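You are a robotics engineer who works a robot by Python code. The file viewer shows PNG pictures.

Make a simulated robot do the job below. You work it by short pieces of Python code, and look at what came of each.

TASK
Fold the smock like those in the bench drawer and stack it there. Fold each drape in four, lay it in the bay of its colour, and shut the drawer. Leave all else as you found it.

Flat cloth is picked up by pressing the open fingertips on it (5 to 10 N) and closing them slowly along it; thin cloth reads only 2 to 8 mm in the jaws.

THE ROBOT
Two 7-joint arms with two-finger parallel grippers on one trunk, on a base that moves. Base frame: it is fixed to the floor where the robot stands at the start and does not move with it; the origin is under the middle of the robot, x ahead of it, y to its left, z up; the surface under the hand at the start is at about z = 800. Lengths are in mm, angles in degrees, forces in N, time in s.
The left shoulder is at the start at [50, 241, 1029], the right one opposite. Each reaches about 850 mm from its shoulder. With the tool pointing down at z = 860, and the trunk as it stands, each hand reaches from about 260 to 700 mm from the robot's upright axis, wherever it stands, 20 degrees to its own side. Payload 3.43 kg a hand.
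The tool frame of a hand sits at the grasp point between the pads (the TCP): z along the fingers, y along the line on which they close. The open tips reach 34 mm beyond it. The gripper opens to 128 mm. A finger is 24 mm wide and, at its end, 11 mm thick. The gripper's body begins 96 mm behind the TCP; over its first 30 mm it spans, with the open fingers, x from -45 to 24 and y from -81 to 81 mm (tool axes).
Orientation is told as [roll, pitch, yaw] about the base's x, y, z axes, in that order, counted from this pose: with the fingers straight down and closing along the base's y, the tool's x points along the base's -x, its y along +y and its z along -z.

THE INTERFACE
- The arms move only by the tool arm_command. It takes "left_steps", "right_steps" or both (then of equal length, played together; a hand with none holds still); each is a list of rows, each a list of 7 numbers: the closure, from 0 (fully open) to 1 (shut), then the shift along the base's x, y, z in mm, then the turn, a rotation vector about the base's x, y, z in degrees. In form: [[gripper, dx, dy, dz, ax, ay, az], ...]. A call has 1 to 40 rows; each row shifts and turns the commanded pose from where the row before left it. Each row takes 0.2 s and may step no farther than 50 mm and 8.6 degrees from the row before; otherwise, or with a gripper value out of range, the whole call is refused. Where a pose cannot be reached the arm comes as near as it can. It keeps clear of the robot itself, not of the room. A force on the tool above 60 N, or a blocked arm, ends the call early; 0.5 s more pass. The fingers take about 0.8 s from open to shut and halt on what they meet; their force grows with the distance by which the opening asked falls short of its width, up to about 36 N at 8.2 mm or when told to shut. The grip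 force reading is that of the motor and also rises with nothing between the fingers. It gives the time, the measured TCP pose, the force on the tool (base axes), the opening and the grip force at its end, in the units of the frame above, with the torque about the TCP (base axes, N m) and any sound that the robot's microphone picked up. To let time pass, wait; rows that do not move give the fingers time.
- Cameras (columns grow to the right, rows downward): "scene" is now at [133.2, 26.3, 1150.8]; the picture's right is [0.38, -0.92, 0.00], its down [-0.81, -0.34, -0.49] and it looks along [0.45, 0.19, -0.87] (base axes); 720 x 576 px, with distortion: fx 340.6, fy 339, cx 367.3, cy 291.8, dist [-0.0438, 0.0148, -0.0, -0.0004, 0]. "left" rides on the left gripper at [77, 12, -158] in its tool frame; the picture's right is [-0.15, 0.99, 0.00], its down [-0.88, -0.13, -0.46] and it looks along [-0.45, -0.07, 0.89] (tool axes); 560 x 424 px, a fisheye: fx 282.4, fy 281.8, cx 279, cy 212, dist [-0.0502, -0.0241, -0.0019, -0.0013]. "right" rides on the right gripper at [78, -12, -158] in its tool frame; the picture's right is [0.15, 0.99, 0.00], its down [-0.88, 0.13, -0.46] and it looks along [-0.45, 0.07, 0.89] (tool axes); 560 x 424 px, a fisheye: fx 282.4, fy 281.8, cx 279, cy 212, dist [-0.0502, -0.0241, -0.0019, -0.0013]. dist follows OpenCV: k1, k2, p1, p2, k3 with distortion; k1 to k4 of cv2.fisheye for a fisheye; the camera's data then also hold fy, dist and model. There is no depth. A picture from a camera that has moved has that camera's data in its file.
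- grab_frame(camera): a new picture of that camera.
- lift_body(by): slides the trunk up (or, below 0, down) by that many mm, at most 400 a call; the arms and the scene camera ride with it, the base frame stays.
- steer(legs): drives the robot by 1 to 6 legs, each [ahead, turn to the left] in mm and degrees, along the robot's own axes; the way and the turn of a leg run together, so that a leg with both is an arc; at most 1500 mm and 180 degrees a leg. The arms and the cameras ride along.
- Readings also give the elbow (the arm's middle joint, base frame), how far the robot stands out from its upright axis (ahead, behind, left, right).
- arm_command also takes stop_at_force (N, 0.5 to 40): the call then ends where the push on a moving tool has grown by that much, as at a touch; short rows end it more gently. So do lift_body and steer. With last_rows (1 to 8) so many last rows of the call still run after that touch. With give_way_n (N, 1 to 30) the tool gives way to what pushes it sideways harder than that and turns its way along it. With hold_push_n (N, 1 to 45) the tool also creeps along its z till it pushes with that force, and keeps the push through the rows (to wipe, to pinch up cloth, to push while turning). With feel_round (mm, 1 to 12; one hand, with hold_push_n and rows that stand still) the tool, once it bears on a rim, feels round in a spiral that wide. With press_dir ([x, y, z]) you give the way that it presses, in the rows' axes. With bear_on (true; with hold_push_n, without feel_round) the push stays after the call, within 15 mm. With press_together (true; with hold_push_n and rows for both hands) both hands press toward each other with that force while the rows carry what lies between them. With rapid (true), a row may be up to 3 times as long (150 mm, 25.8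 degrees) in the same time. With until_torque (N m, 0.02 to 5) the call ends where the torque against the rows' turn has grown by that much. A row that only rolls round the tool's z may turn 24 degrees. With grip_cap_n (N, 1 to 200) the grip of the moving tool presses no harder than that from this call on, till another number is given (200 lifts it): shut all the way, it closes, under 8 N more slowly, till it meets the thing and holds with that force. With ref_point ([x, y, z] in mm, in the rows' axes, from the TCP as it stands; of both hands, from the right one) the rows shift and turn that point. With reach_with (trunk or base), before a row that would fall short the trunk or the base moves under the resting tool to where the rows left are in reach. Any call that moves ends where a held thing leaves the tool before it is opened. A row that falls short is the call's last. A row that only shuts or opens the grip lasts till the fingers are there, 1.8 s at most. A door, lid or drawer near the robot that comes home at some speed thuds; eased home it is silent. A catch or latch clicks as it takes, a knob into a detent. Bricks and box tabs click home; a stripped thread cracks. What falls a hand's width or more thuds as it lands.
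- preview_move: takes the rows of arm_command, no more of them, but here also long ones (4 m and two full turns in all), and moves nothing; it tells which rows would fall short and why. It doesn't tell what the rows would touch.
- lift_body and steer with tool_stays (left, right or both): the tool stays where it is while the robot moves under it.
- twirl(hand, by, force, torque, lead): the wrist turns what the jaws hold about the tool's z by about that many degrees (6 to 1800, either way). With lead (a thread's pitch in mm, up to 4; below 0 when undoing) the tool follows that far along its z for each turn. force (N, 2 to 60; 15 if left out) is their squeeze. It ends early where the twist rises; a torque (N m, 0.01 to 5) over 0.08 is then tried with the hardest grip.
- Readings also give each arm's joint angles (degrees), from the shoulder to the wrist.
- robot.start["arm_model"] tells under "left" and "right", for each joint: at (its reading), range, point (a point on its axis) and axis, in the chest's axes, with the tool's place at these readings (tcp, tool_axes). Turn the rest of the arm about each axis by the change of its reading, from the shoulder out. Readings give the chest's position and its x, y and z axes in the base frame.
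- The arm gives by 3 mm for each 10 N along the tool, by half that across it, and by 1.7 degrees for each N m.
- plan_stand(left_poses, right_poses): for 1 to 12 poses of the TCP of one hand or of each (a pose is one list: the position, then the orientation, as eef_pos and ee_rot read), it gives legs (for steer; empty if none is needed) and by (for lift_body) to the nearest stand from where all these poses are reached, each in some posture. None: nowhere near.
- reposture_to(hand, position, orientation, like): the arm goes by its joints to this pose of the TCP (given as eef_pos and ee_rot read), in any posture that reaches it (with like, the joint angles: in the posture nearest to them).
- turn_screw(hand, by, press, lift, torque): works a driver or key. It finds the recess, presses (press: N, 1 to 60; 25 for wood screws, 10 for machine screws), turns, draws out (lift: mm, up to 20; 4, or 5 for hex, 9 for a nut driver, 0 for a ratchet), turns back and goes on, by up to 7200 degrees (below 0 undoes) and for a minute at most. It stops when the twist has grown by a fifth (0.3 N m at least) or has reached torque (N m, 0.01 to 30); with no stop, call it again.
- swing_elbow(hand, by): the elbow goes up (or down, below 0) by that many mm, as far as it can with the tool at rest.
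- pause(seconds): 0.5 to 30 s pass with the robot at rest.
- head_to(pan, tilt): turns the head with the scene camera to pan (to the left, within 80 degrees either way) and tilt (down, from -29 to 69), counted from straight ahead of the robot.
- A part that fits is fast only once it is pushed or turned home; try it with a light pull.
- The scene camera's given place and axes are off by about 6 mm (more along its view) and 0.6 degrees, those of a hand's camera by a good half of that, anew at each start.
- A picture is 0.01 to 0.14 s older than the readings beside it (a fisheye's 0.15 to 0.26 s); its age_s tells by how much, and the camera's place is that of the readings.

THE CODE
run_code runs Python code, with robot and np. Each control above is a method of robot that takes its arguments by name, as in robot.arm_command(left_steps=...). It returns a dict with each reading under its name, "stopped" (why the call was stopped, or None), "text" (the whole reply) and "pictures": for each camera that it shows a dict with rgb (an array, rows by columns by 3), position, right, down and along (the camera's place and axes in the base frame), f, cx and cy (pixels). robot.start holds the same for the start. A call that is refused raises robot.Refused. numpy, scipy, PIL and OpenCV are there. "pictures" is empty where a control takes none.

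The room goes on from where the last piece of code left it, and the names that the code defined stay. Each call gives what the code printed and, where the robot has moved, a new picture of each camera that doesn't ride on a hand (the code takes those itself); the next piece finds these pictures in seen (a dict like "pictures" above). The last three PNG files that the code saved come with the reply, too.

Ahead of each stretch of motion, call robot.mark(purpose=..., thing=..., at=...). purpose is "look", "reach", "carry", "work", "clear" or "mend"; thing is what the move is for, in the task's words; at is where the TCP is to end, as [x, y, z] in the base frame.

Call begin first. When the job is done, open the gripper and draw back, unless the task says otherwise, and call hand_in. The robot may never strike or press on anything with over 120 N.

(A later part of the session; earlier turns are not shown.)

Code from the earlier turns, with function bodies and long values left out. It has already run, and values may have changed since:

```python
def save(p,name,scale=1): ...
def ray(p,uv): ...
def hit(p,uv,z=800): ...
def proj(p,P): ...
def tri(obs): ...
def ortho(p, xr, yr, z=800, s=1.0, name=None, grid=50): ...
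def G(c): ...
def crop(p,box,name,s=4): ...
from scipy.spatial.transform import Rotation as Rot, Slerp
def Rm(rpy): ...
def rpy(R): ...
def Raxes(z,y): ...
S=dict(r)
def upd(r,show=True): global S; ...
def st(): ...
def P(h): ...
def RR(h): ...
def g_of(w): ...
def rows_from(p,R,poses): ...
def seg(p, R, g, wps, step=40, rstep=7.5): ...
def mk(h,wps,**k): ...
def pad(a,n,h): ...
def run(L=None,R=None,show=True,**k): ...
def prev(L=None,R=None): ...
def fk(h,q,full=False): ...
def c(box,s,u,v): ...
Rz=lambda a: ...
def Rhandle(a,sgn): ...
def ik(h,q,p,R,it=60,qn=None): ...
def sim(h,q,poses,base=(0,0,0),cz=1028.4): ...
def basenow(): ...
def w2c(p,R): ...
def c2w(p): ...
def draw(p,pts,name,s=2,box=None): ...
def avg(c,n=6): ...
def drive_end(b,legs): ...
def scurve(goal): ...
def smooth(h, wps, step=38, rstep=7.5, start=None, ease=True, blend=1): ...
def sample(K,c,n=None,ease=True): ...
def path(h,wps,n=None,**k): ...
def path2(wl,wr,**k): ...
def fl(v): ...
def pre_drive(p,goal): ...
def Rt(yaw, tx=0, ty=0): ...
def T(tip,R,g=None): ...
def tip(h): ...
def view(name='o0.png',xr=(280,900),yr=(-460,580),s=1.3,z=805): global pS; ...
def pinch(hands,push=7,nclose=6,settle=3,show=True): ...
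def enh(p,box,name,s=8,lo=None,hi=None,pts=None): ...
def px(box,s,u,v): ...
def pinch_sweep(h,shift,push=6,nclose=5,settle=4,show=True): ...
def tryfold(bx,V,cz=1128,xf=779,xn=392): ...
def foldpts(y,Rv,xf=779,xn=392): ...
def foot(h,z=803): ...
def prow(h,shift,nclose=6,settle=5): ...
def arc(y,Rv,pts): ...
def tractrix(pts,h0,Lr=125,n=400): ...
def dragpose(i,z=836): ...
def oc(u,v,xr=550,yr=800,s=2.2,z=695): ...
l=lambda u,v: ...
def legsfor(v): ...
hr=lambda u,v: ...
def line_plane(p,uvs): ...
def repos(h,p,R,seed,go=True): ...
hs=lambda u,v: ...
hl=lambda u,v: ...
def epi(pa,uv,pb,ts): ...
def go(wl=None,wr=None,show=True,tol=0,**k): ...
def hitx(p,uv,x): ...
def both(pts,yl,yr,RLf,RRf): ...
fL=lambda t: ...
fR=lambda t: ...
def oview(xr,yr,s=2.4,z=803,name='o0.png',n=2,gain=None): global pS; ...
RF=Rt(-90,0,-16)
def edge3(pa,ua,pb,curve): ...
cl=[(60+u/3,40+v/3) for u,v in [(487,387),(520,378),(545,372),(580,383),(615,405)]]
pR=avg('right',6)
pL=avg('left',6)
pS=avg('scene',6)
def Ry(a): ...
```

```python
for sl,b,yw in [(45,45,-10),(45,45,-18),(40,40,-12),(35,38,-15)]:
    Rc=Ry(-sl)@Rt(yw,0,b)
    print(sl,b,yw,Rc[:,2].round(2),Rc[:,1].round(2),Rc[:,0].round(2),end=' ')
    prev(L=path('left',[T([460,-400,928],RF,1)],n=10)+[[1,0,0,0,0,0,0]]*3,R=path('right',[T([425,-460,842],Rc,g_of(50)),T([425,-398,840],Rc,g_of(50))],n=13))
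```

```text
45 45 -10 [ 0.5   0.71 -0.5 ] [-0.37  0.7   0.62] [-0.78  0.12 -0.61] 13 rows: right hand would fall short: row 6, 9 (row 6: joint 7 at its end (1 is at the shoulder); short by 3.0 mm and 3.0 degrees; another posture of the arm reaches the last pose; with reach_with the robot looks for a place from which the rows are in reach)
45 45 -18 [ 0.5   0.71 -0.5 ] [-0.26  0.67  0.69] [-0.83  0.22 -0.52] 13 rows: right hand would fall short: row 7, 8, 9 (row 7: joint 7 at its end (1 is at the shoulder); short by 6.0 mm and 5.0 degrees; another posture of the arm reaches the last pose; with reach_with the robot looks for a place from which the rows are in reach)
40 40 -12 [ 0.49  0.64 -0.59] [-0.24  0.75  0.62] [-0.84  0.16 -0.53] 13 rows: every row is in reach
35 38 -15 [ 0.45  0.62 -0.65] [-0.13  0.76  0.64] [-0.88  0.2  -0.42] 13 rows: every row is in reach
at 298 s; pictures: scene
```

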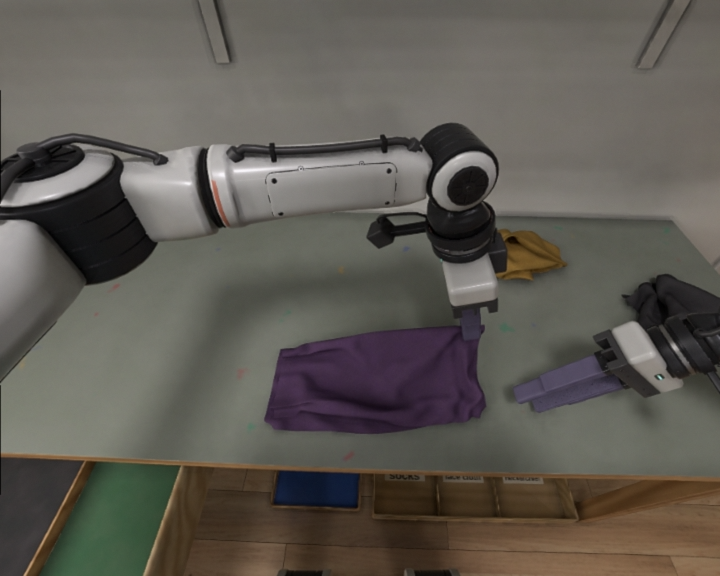

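```python
Rc=Ry(-40)@Rt(-12,0,40)
robot.mark(purpose='reach',thing='purple drape',at=fl(T([422,-460,842],Rc)[0]))
go([T([460,-400,926],RF,1)],[T([422,-460,842],Rc,g_of(54))],step=25)
pR=avg('right',4);enh(pR,(200,60,480,300),'r.png',s=4,hi=170)
pL=avg('left',4);enh(pL,(140,80,330,250),'l.png',s=6,hi=170)
pS=avg('scene',4);enh(pS,(400,310,560,450),'s.png',s=7,hi=130)
```

```text
t 300.3 stopped None base [33.2, -249.6, -0.4] chest [28.3, -251.9, 1186.0]
  left [460.2, -391.2, 958.7] [0.3, -16.0, -90.1] F [-0.1, -1.1, -0.4] w 9.0 g 34.7 q [89.0, 0.3, -89.0, 80.7, 91.3, -75.0, -9.7] elb [391.7, -33.7, 1183.8]
  right [406.6, -480.5, 861.4] [46.7, -31.6, -10.9] F [0.1, -0.5, 0.7] w 52.9 g 0.1 q [-22.1, 79.4, -13.7, 125.6, -86.3, 17.5, -170.7] elb [71.4, -799.0, 1124.5]
  > left joints allow a turn about the tool's z of: [160.0, -180.0]
  > right joints allow a turn about the tool's z of: [350.0, 0.0]
  > stops so far: 1
at 300 s; pictures: scene, r.png, l.png, s.png
```

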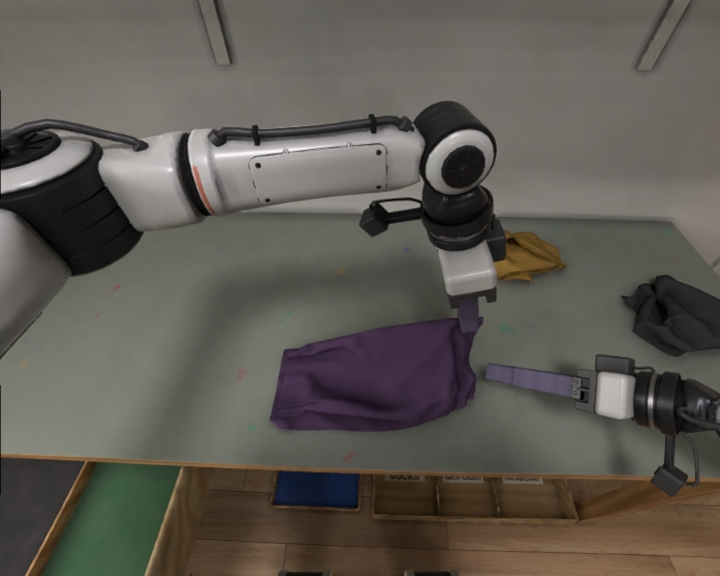

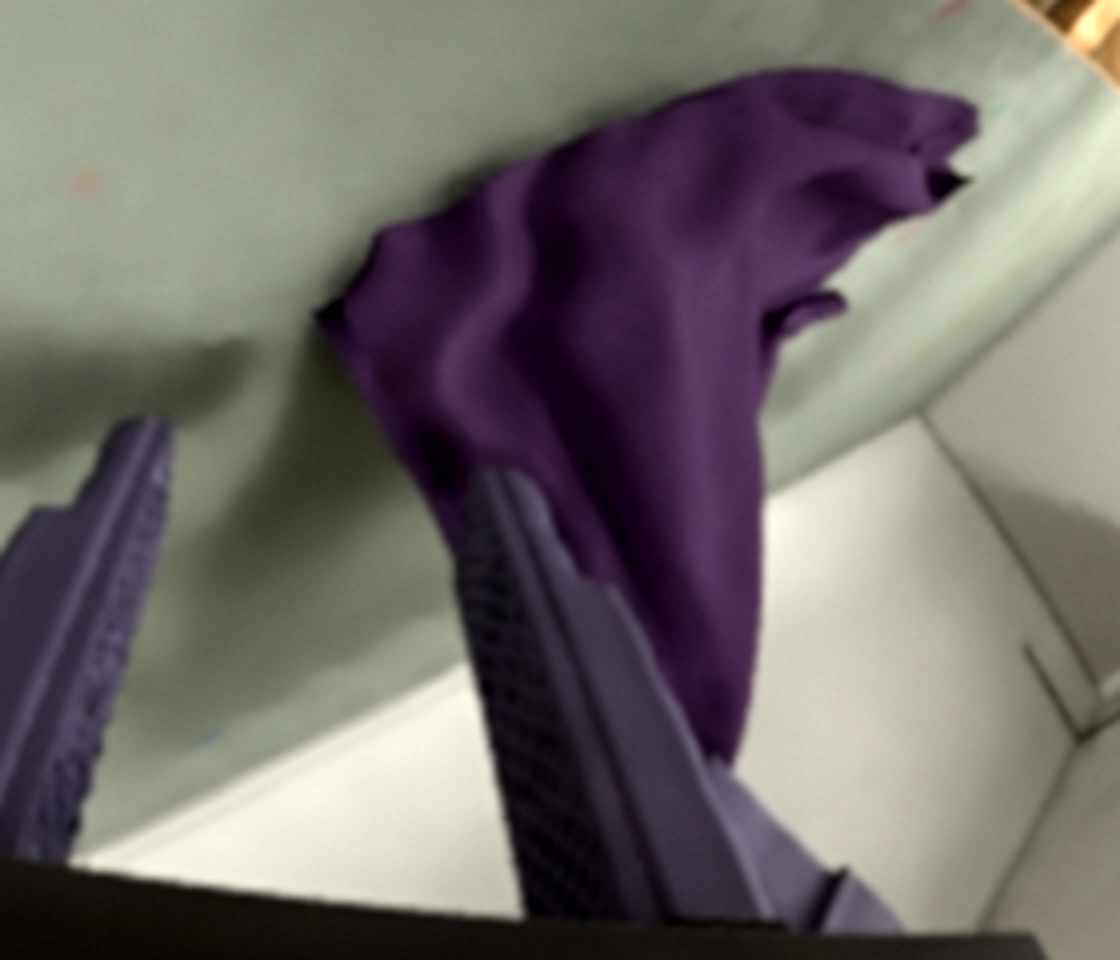

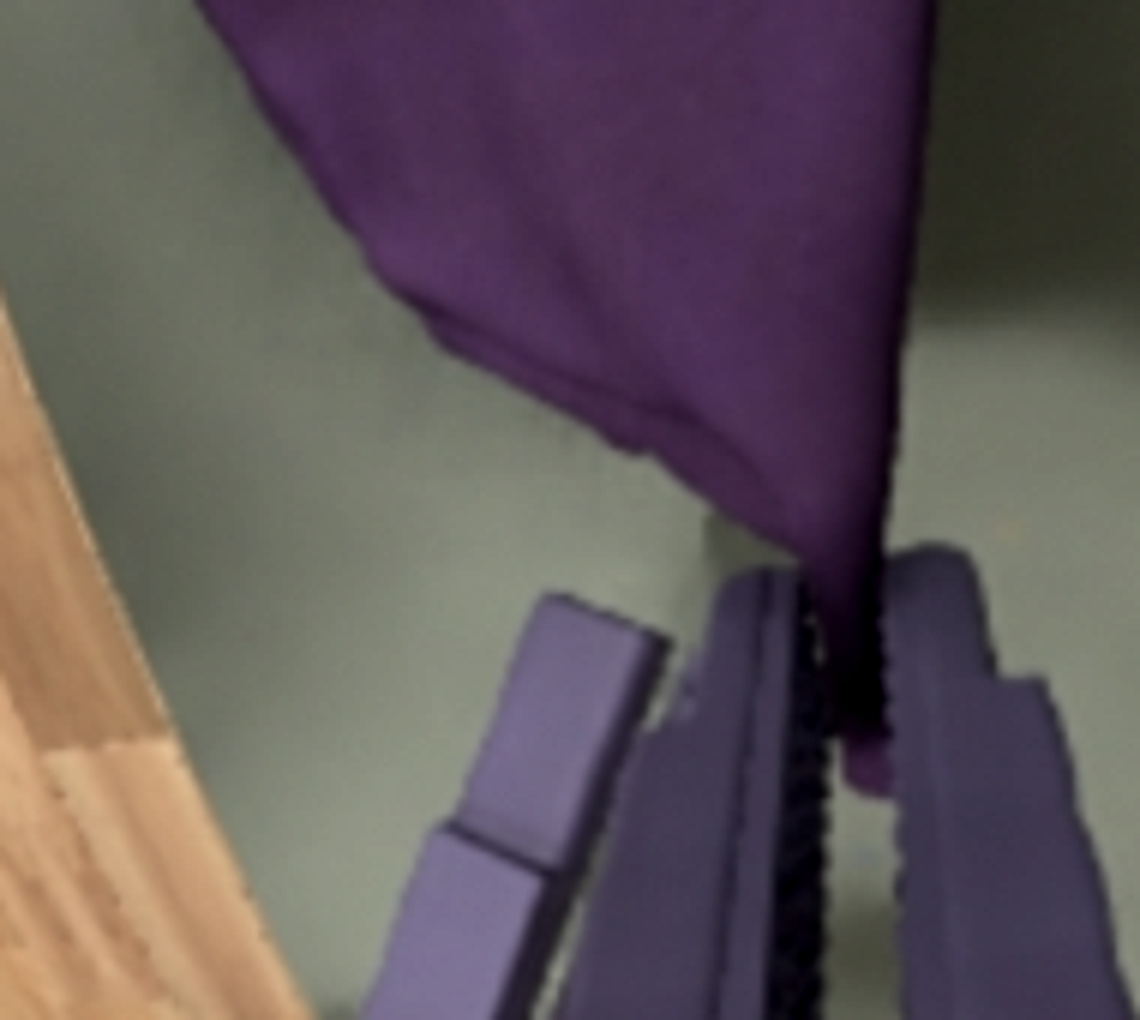

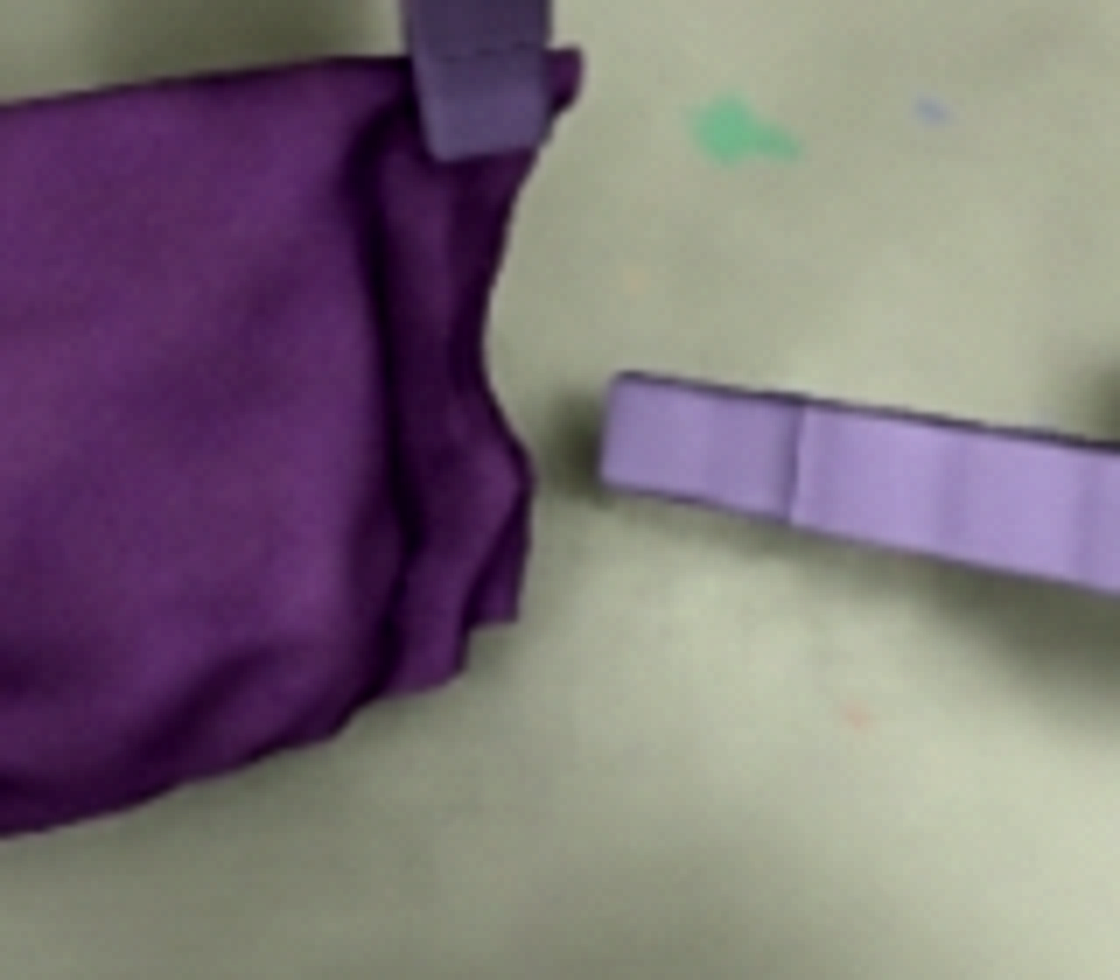

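```python
print('corner',tri([(pS,(473.9,398.6)),(pR,(279.3,138.8))]), tri([(pS,(473.9,398.6)),(pR,(279.3,138.8)),(pL,(140+625/6,80+450/6))]))
print('top corner',tri([(pS,(400+462/7,310+672/7)),(pR,(200+382/4,60+235/4))]))
cr=[(200+u/4,60+v/4) for u,v in [(317,315),(360,385),(410,470),(455,555),(500,640)]]
for u,v in [(525,560),(530,480),(505,420),(487,360),(490,300)]:
    print(edge3(pS,(400+u/7,310+v/7),pR,cr))
t=tip('right');R=RR('right');print(t,t+27*R[:,1],t-27*R[:,1])
print('upper fingertip by cams',tri([(pS,(400+605/7,310+430/7)),(pL,(140+610/6,80+612/6))]), t+37*R[:,1])
```

```text
corner (array([ 405.5, -432.5,  802.4]), [12.4, 12.4]) (array([ 411.1, -434.4,  800.4]), [16.6, 8.9, 8.8])
top corner (array([ 394.3, -417.3,  796.1]), [10.2, 10.2])
(array([ 413.4, -432.9,  803.3]), [5.8, 5.8])
(array([ 423.2, -431.4,  812.8]), [0.0, 0.0])
(array([ 432.6, -424.6,  824.4]), [0.1, 0.1])
(array([ 441.1, -419. ,  837.6]), [0.1, 0.1])
(array([ 446.9, -416.8,  854.7]), [0.0, 0.0])
[ 423.27680828 -458.51255284  841.53958125] [ 416.66781228 -438.38255521  858.27590006] [ 429.88580429 -478.64255047  824.80326244]
upper fingertip by cams (array([ 417.6, -438.9,  851.7]), [2.4, 2.4]) [ 414.22003598 -430.92700053  864.47453666]
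at 300 s; pictures: none, as the robot has not moved
```

```python
print(hit(pS,(400+855/7,310+715/7),802),hit(pR,(200+83/4,60+182/4),802))
print('corner on table: scene',hit(pS,(473.9,398.6),804),'right',hit(pR,(279.3,138.8),804),'left',hit(pL,(140+625/6,80+450/6),804))
print('top corner',hit(pS,(400+462/7,310+672/7),806),hit(pR,(200+382/4,60+235/4),806),hit(pL,(140+440/6,80+345/6),806))
print(pS['position'],pR['position'],pL['position'])
pts=[t+R[:,1]*b+R[:,0]*a for a in(-12,12) for b in (-37,-26.5,26.5,37)]
enh(pS,(400,310,560,450),'s.png',s=7,hi=130,pts=pts);enh(pR,(200,60,480,300),'r.png',s=4,hi=170,pts=pts+[hit(pS,(473.9,398.6),z)[0] for z in (804,814,824,834)]);_=enh(pL,(140,80,330,250),'l.png',s=6,hi=170,pts=pts+[hit(pS,(473.9,398.6),z)[0] for z in (804,814,824,834)])
```

```text
[[ 370.67779161 -496.17441095  802.        ]] [[ 373.2036559  -499.19949334  802.        ]]
corner on table: scene [[ 393.06649783 -424.39802805  804.        ]] right [[ 421.00591576 -432.31853332  804.        ]] left [[ 418.95247434 -437.55161673  804.        ]]
top corner [[ 380.43253099 -408.95030564  806.        ]] [[ 395.66825036 -429.33474891  806.        ]] [[ 389.66060596 -406.30753266  806.        ]]
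[ 180.1 -254.  1322.7] [ 268.  -579.6  908.6] [ 471.7 -271.3 1088.3]
at 300 s; pictures: s.png, r.png, l.png
```

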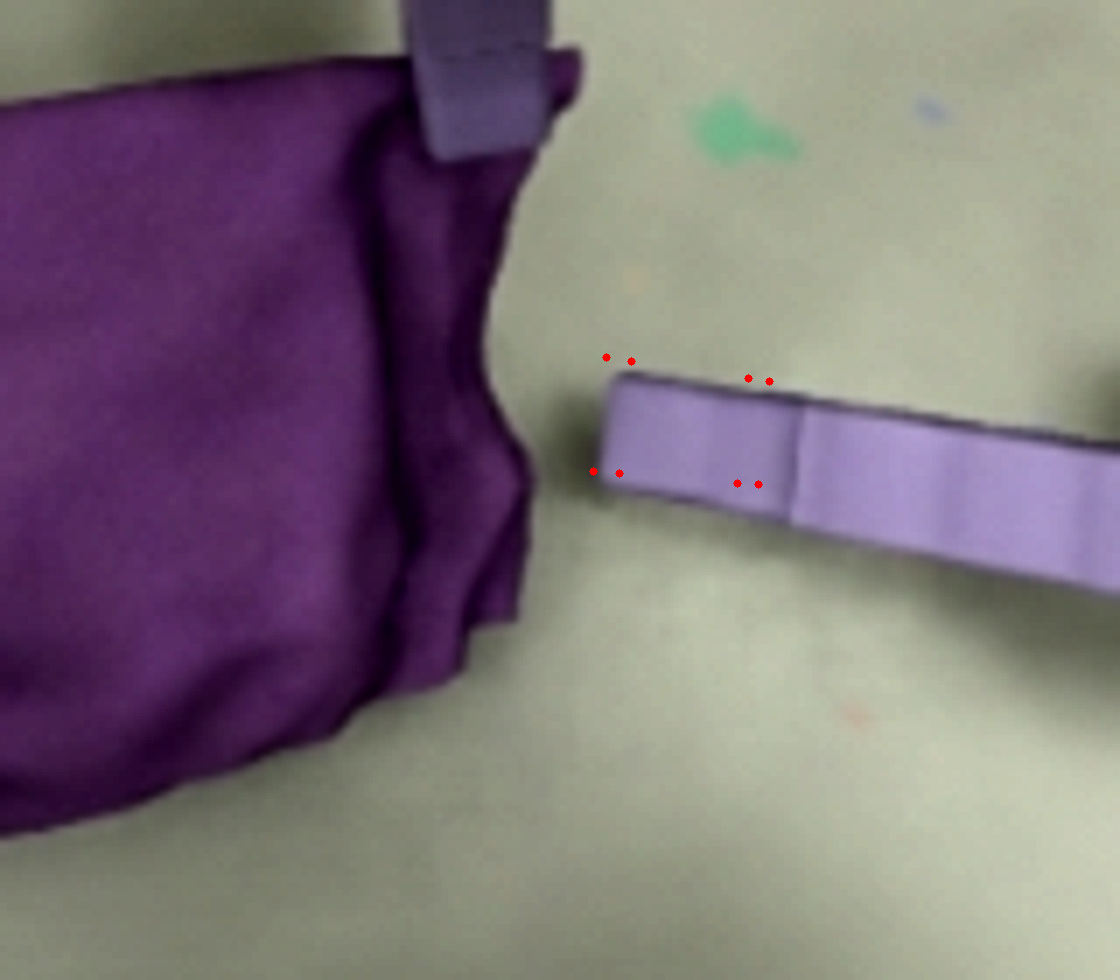

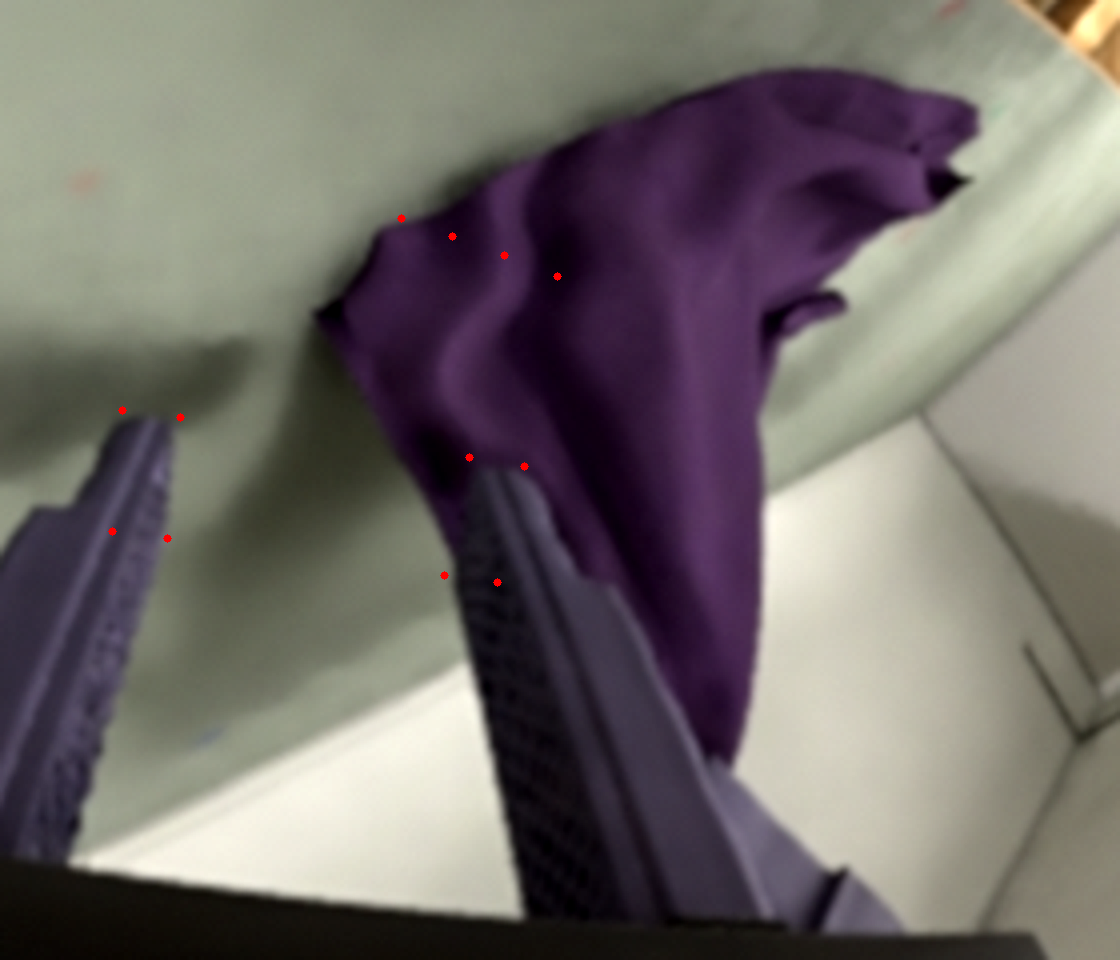

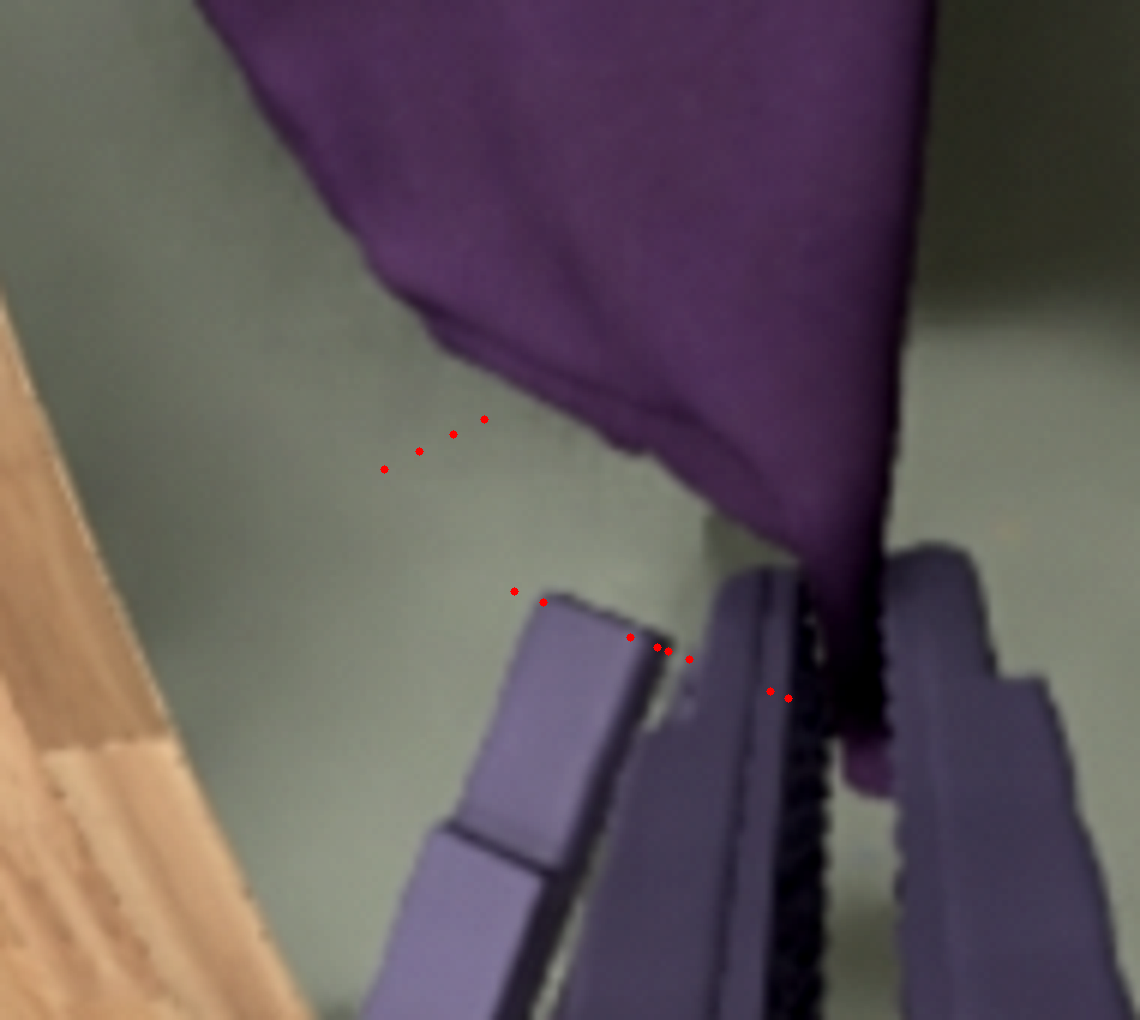

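```python
n_=np.array([-.85,0,.52]);e1=np.array([.52,0,.85])
def Rclamp(z,n,sg):
    z=np.array(z,float);z/=np.linalg.norm(z);c=n-(n@z)*z;c/=np.linalg.norm(c);y=sg*c
    return np.stack([np.cross(y,z),y,z],1)
for sg in (1,-1):
  for z in [(.49,.64,-.59),(.35,.7,-.6),(.35,.8,-.49),(.2,.75,-.6),(.55,.6,-.55)]:
    R=Rclamp(z,n_,sg);tp=np.array([437,-398,834.])
    cam=tp-192*R[:,2]+78*R[:,0]
    rows=path('right',[T([428,-460,846],R,g_of(50)),T(tp,R,g_of(50))],step=25)
    r=robot.preview_move(right_steps=rows)
    print(sg,z,'n.c %.2f e1.z %.2f'%(abs(n_@R[:,1]),e1@R[:,2]),'cam',cam.round(),len(rows),r['text'][:150])
```

```text
1 (0.49, 0.64, -0.59) n.c 0.68 e1.z -0.25 cam [ 305. -549.  885.] 10 right hand would fall short: row 2 (row 2: joint 7 at its end (1 is at the shoulder); short by 0.0 mm and 4.0 degrees; another posture of the arm reac
1 (0.35, 0.7, -0.6) n.c 0.78 e1.z -0.33 cam [ 332. -567.  891.] 11 right hand would fall short: row 2, 3, 4, 5, 6, 7 (row 2: joint 7 at its end (1 is at the shoulder); short by 1.0 mm and 5.0 degrees; another posture 
1 (0.35, 0.8, -0.49) n.c 0.83 e1.z -0.23 cam [ 331. -573.  864.] 10 right hand would fall short: row 2, 3, 4, 5, 6 (row 2: joint 7 at its end (1 is at the shoulder); short by 2.0 mm and 7.0 degrees; another posture of 
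1 (0.2, 0.75, -0.6) n.c 0.87 e1.z -0.41 cam [ 362. -582.  893.] 11 right hand would fall short: row 1, 2, 3, 4, 5, 6, 7 (row 1: joint 7 at its end (1 is at the shoulder); short by 1.0 mm and 3.0 degrees; another postu
1 (0.55, 0.6, -0.55) n.c 0.64 e1.z -0.18 cam [ 291. -538.  878.] 10 every row is in reach
-1 (0.49, 0.64, -0.59) n.c 0.68 e1.z -0.25 cam [ 381. -493. 1009.] 24 every row is in reach
-1 (0.35, 0.7, -0.6) n.c 0.78 e1.z -0.33 cam [ 406. -501. 1011.] 23 every row is in reach
-1 (0.35, 0.8, -0.49) n.c 0.83 e1.z -0.23 cam [ 409. -529.  992.] 24 every row is in reach
-1 (0.2, 0.75, -0.6) n.c 0.87 e1.z -0.41 cam [ 434. -508. 1010.] 23 every row is in reach
-1 (0.55, 0.6, -0.55) n.c 0.64 e1.z -0.18 cam [ 368. -493. 1005.] 24 every row is in reach
at 300 s; pictures: scene
```

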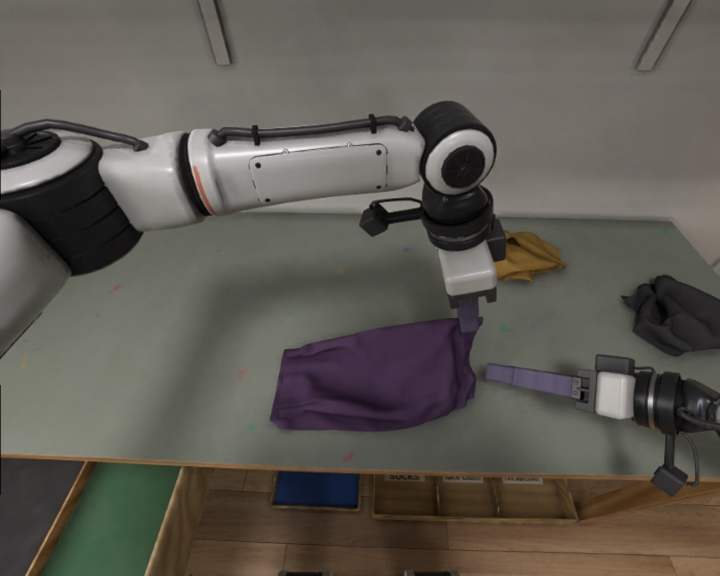

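```python
Rc=Rclamp((.48,.66,-.58),n_,1);print(Rc.T.round(2))
w=[T([424,-445,832],Rc,g_of(56)),T([428,-420,825],Rc,g_of(56)),T([430,-401,823],Rc,g_of(56))]
robot.mark(purpose='reach',thing='purple drape',at=fl(w[-1][0]))
go(None,w,step=14,rstep=5,tol=1)
pR=avg('right',4);enh(pR,(200,60,480,300),'r.png',s=4,hi=170)
pL=avg('left',4);enh(pL,(140,80,330,250),'l.png',s=6,hi=170)
pS=avg('scene',4);enh(pS,(400,310,560,450),'s.png',s=7,hi=130)
```

```text
[[-0.49 -0.35 -0.8 ]
 [-0.73  0.67  0.16]
 [ 0.48  0.66 -0.58]]
right hand would fall short: row 3, 5 (row 3: joint 7 at its end (1 is at the shoulder); short by 2.0 mm and 5.0 degrees; another posture of the arm reaches the last pose; with reach_with the robot looks for a place from which the rows are in reach)
t 301.9 stopped None base [33.2, -249.6, -0.4] chest [28.2, -252.0, 1186.1]
  left [460.0, -391.7, 958.4] [0.1, -16.0, -89.6] F [0.0, 0.3, 0.6] w 9.0 g 34.1 q [89.0, 0.3, -89.0, 80.8, 91.2, -74.9, -9.0] elb [391.7, -33.7, 1183.8]
  right [406.5, -477.3, 860.3] [43.2, -36.5, -5.4] F [-0.3, 0.6, -0.8] w 54.3 g 0.1 q [-12.7, 82.3, -25.4, 126.1, -89.5, 13.5, -173.0] elb [81.4, -798.8, 1133.0]
  > right hand out of reach, approached as far as the arm can: row 3 (row 3: joint 7 at its end (1 is at the shoulder); short by 1.0 mm and 5.0 degrees)
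  > right joints allow a turn about the tool's z of: [340.0, 0.0]
  > stops so far: 1
at 302 s; pictures: scene, r.png, l.png, s.png
```

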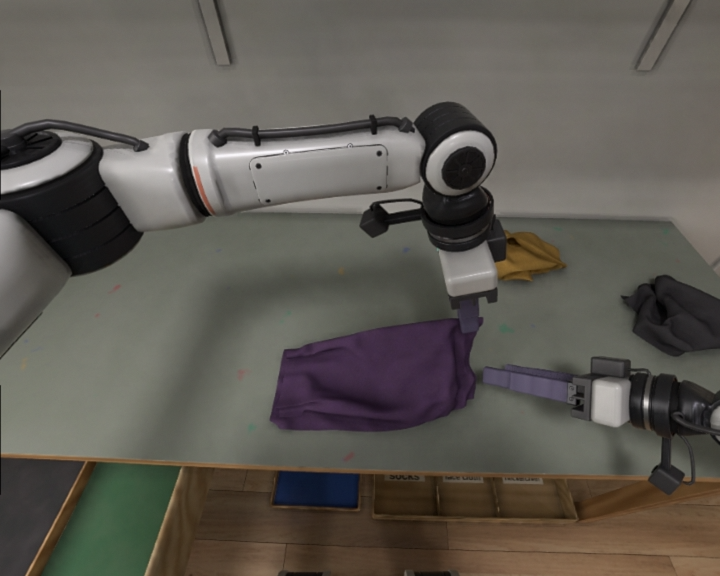

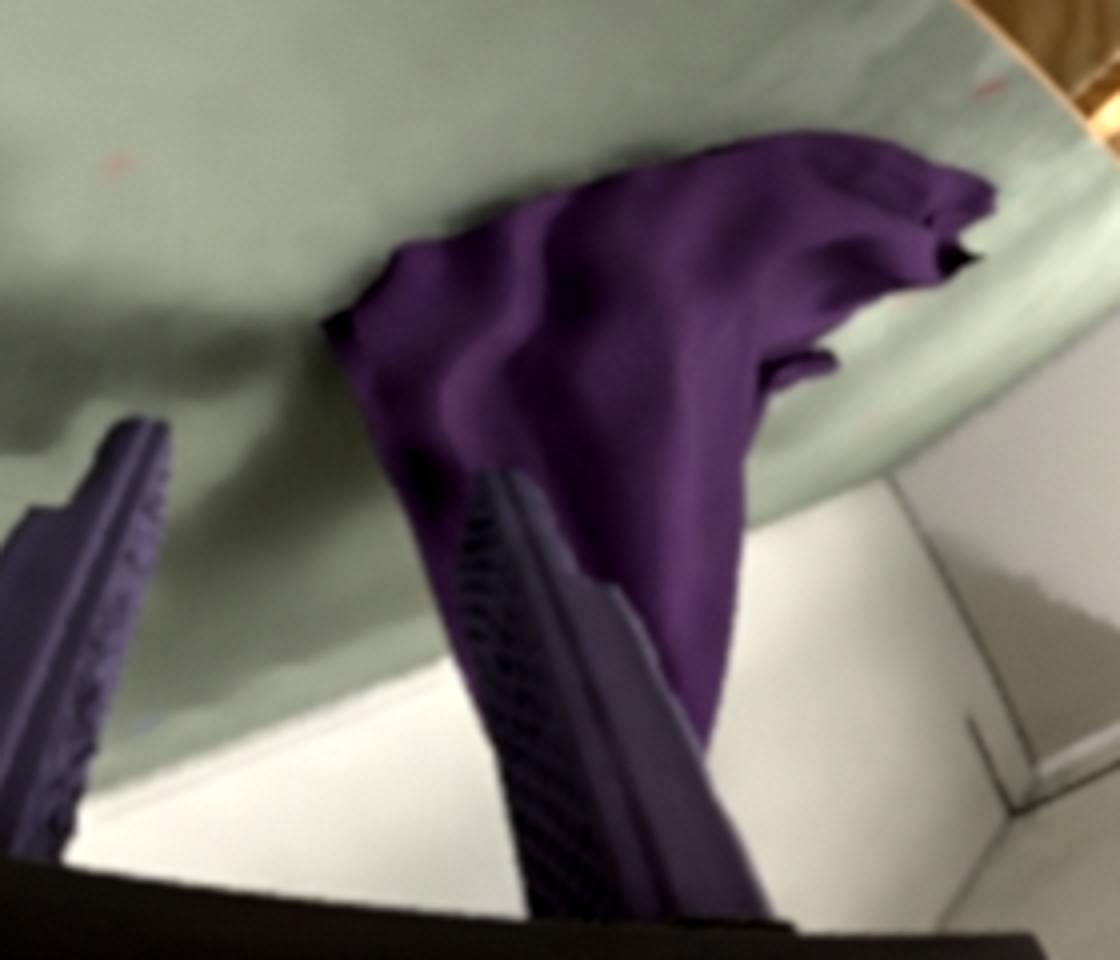

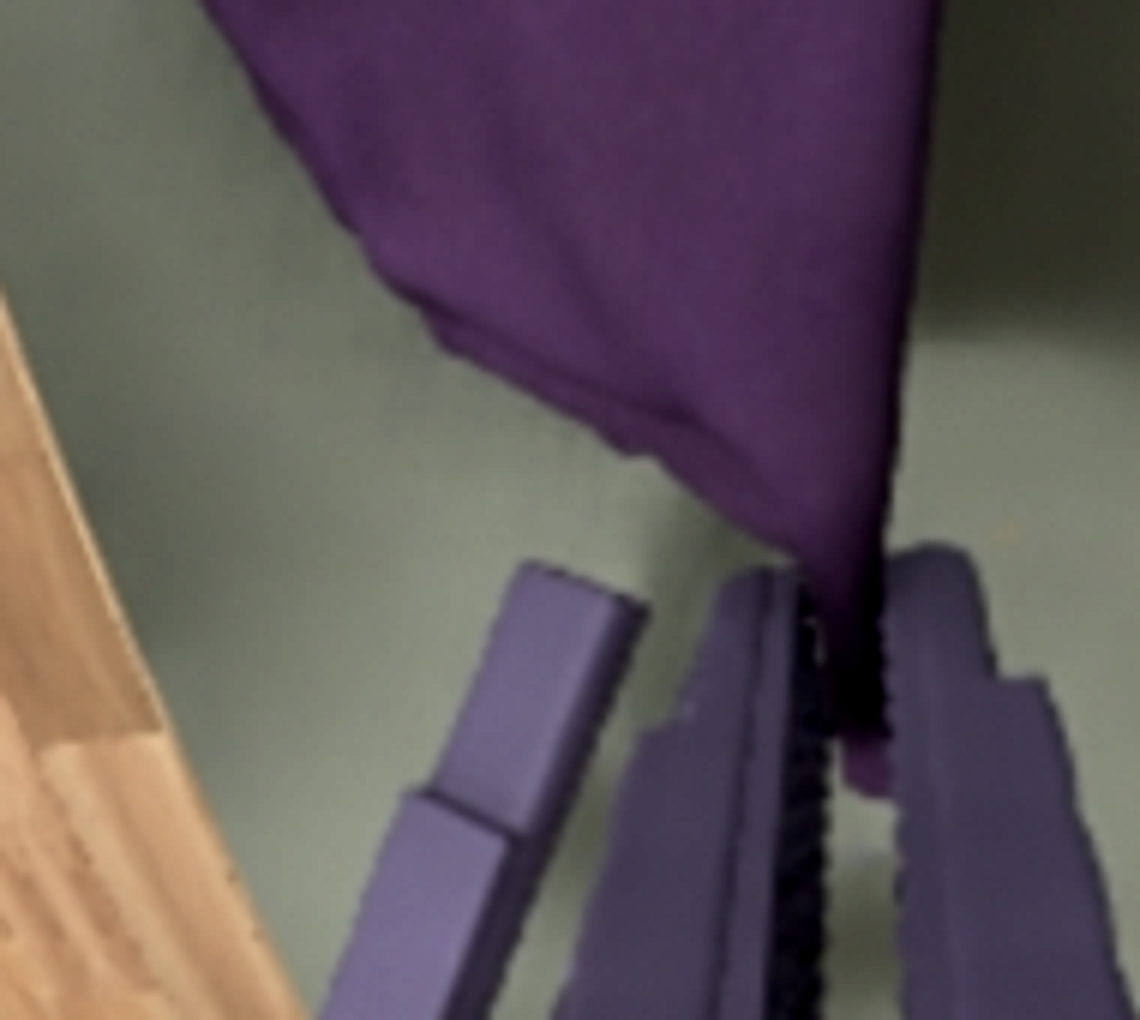

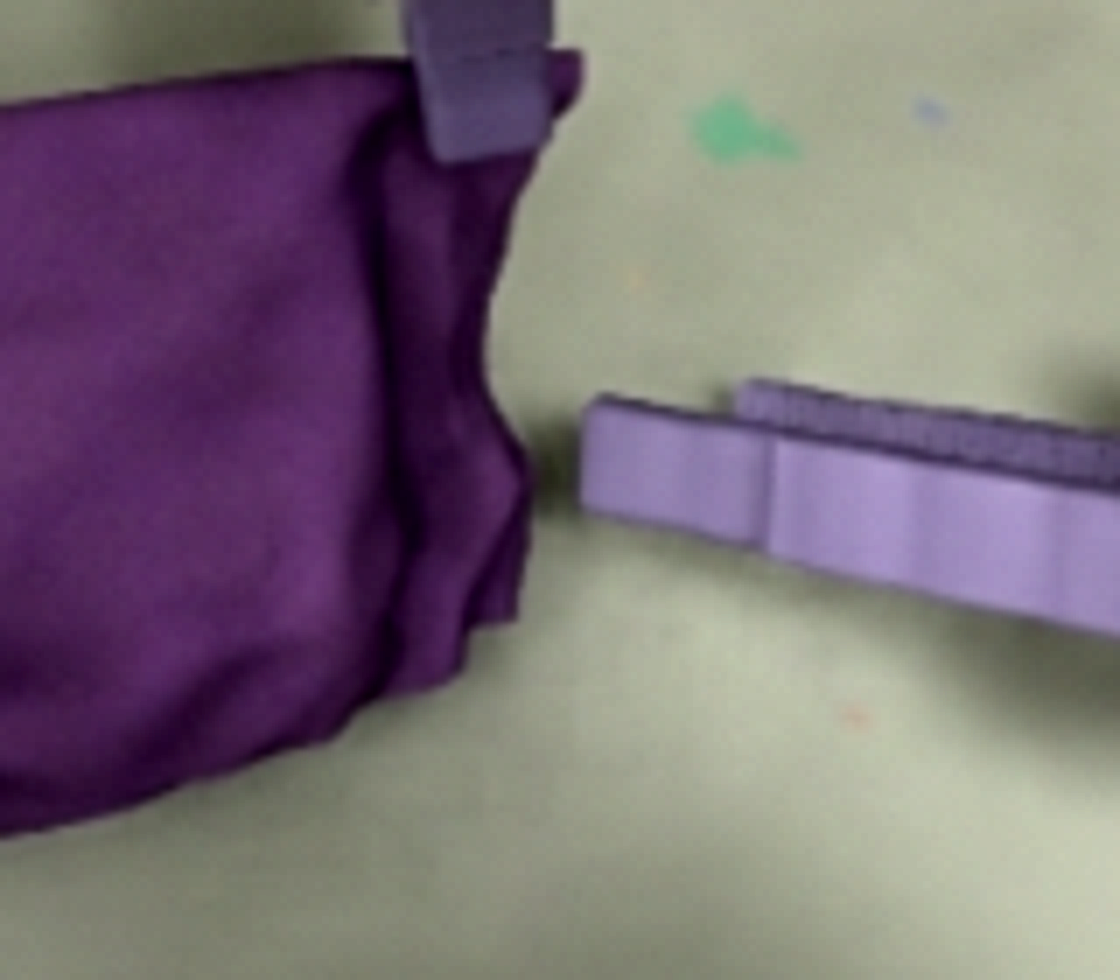

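```python
def slerpR(A,B,f): return Rot.from_rotvec(f*Rot.from_matrix(B@A.T).as_rotvec()).as_matrix()@A
Rn=RR('right');best=None
for z in [(.48,.66,-.58),(.52,.62,-.57),(.55,.6,-.55)]:
  for f in (0,0.25,0.5):
    Rc=Rclamp(z,n_,1)
    w=[T([418,-440,836],slerpR(Rn,Rc,f),g_of(56)),T([423,-422,829],slerpR(Rn,Rc,(1+f)/2+.1),g_of(56)),T([430,-401,823],Rc,g_of(56))]
    rows=path('right',w,step=12,rstep=4)
    r=robot.preview_move(right_steps=rows);print(z,f,len(rows),r['text'][:130])
    if best is None and 'every row' in r['text']: best=(rows,Rc,w)
```

```text
(0.48, 0.66, -0.58) 0 12 every row is in reach
(0.48, 0.66, -0.58) 0.25 11 every row is in reach
(0.48, 0.66, -0.58) 0.5 11 every row is in reach
(0.52, 0.62, -0.57) 0 12 every row is in reach
(0.52, 0.62, -0.57) 0.25 10 every row is in reach
(0.52, 0.62, -0.57) 0.5 11 every row is in reach
(0.55, 0.6, -0.55) 0 12 every row is in reach
(0.55, 0.6, -0.55) 0.25 10 every row is in reach
(0.55, 0.6, -0.55) 0.5 11 every row is in reach
at 302 s; pictures: scene
```

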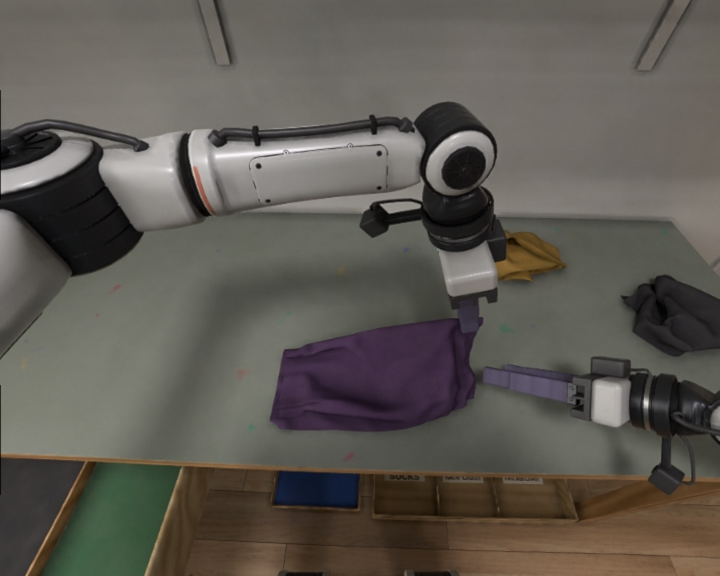

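```python
Rc=Rclamp((.48,.66,-.58),n_,1);f=.25
w=[T([418,-440,836],slerpR(Rn,Rc,f),g_of(56)),T([423,-422,829],slerpR(Rn,Rc,(1+f)/2+.1),g_of(56)),T([430,-401,823],Rc,g_of(56))]
go(None,w,step=12,rstep=4)
pR=avg('right',4);enh(pR,(200,60,480,300),'r.png',s=4,hi=170)
pL=avg('left',4);enh(pL,(140,80,330,250),'l.png',s=6,hi=170)
pS=avg('scene',4);enh(pS,(400,310,560,450),'s.png',s=7,hi=130)
```

```text
t 304.6 stopped None base [33.2, -249.6, -0.4] chest [28.1, -252.0, 1186.1]
  left [459.8, -391.7, 958.5] [0.2, -16.0, -89.6] F [-0.8, -0.1, 0.6] w 9.0 g 34.5 q [89.0, 0.3, -89.0, 80.8, 91.2, -74.9, -9.0] elb [391.7, -33.7, 1183.8]
  right [412.5, -423.9, 841.6] [15.1, -53.1, 35.1] F [0.2, 0.0, -0.2] w 56.1 g 0.0 q [19.7, 74.4, -59.7, 125.4, -123.0, 14.7, -173.3] elb [118.7, -789.6, 1096.7]
  > right joints allow a turn about the tool's z of: [360.0, -40.0]
  > stops so far: 1
at 305 s; pictures: scene, r.png, l.png, s.png
```

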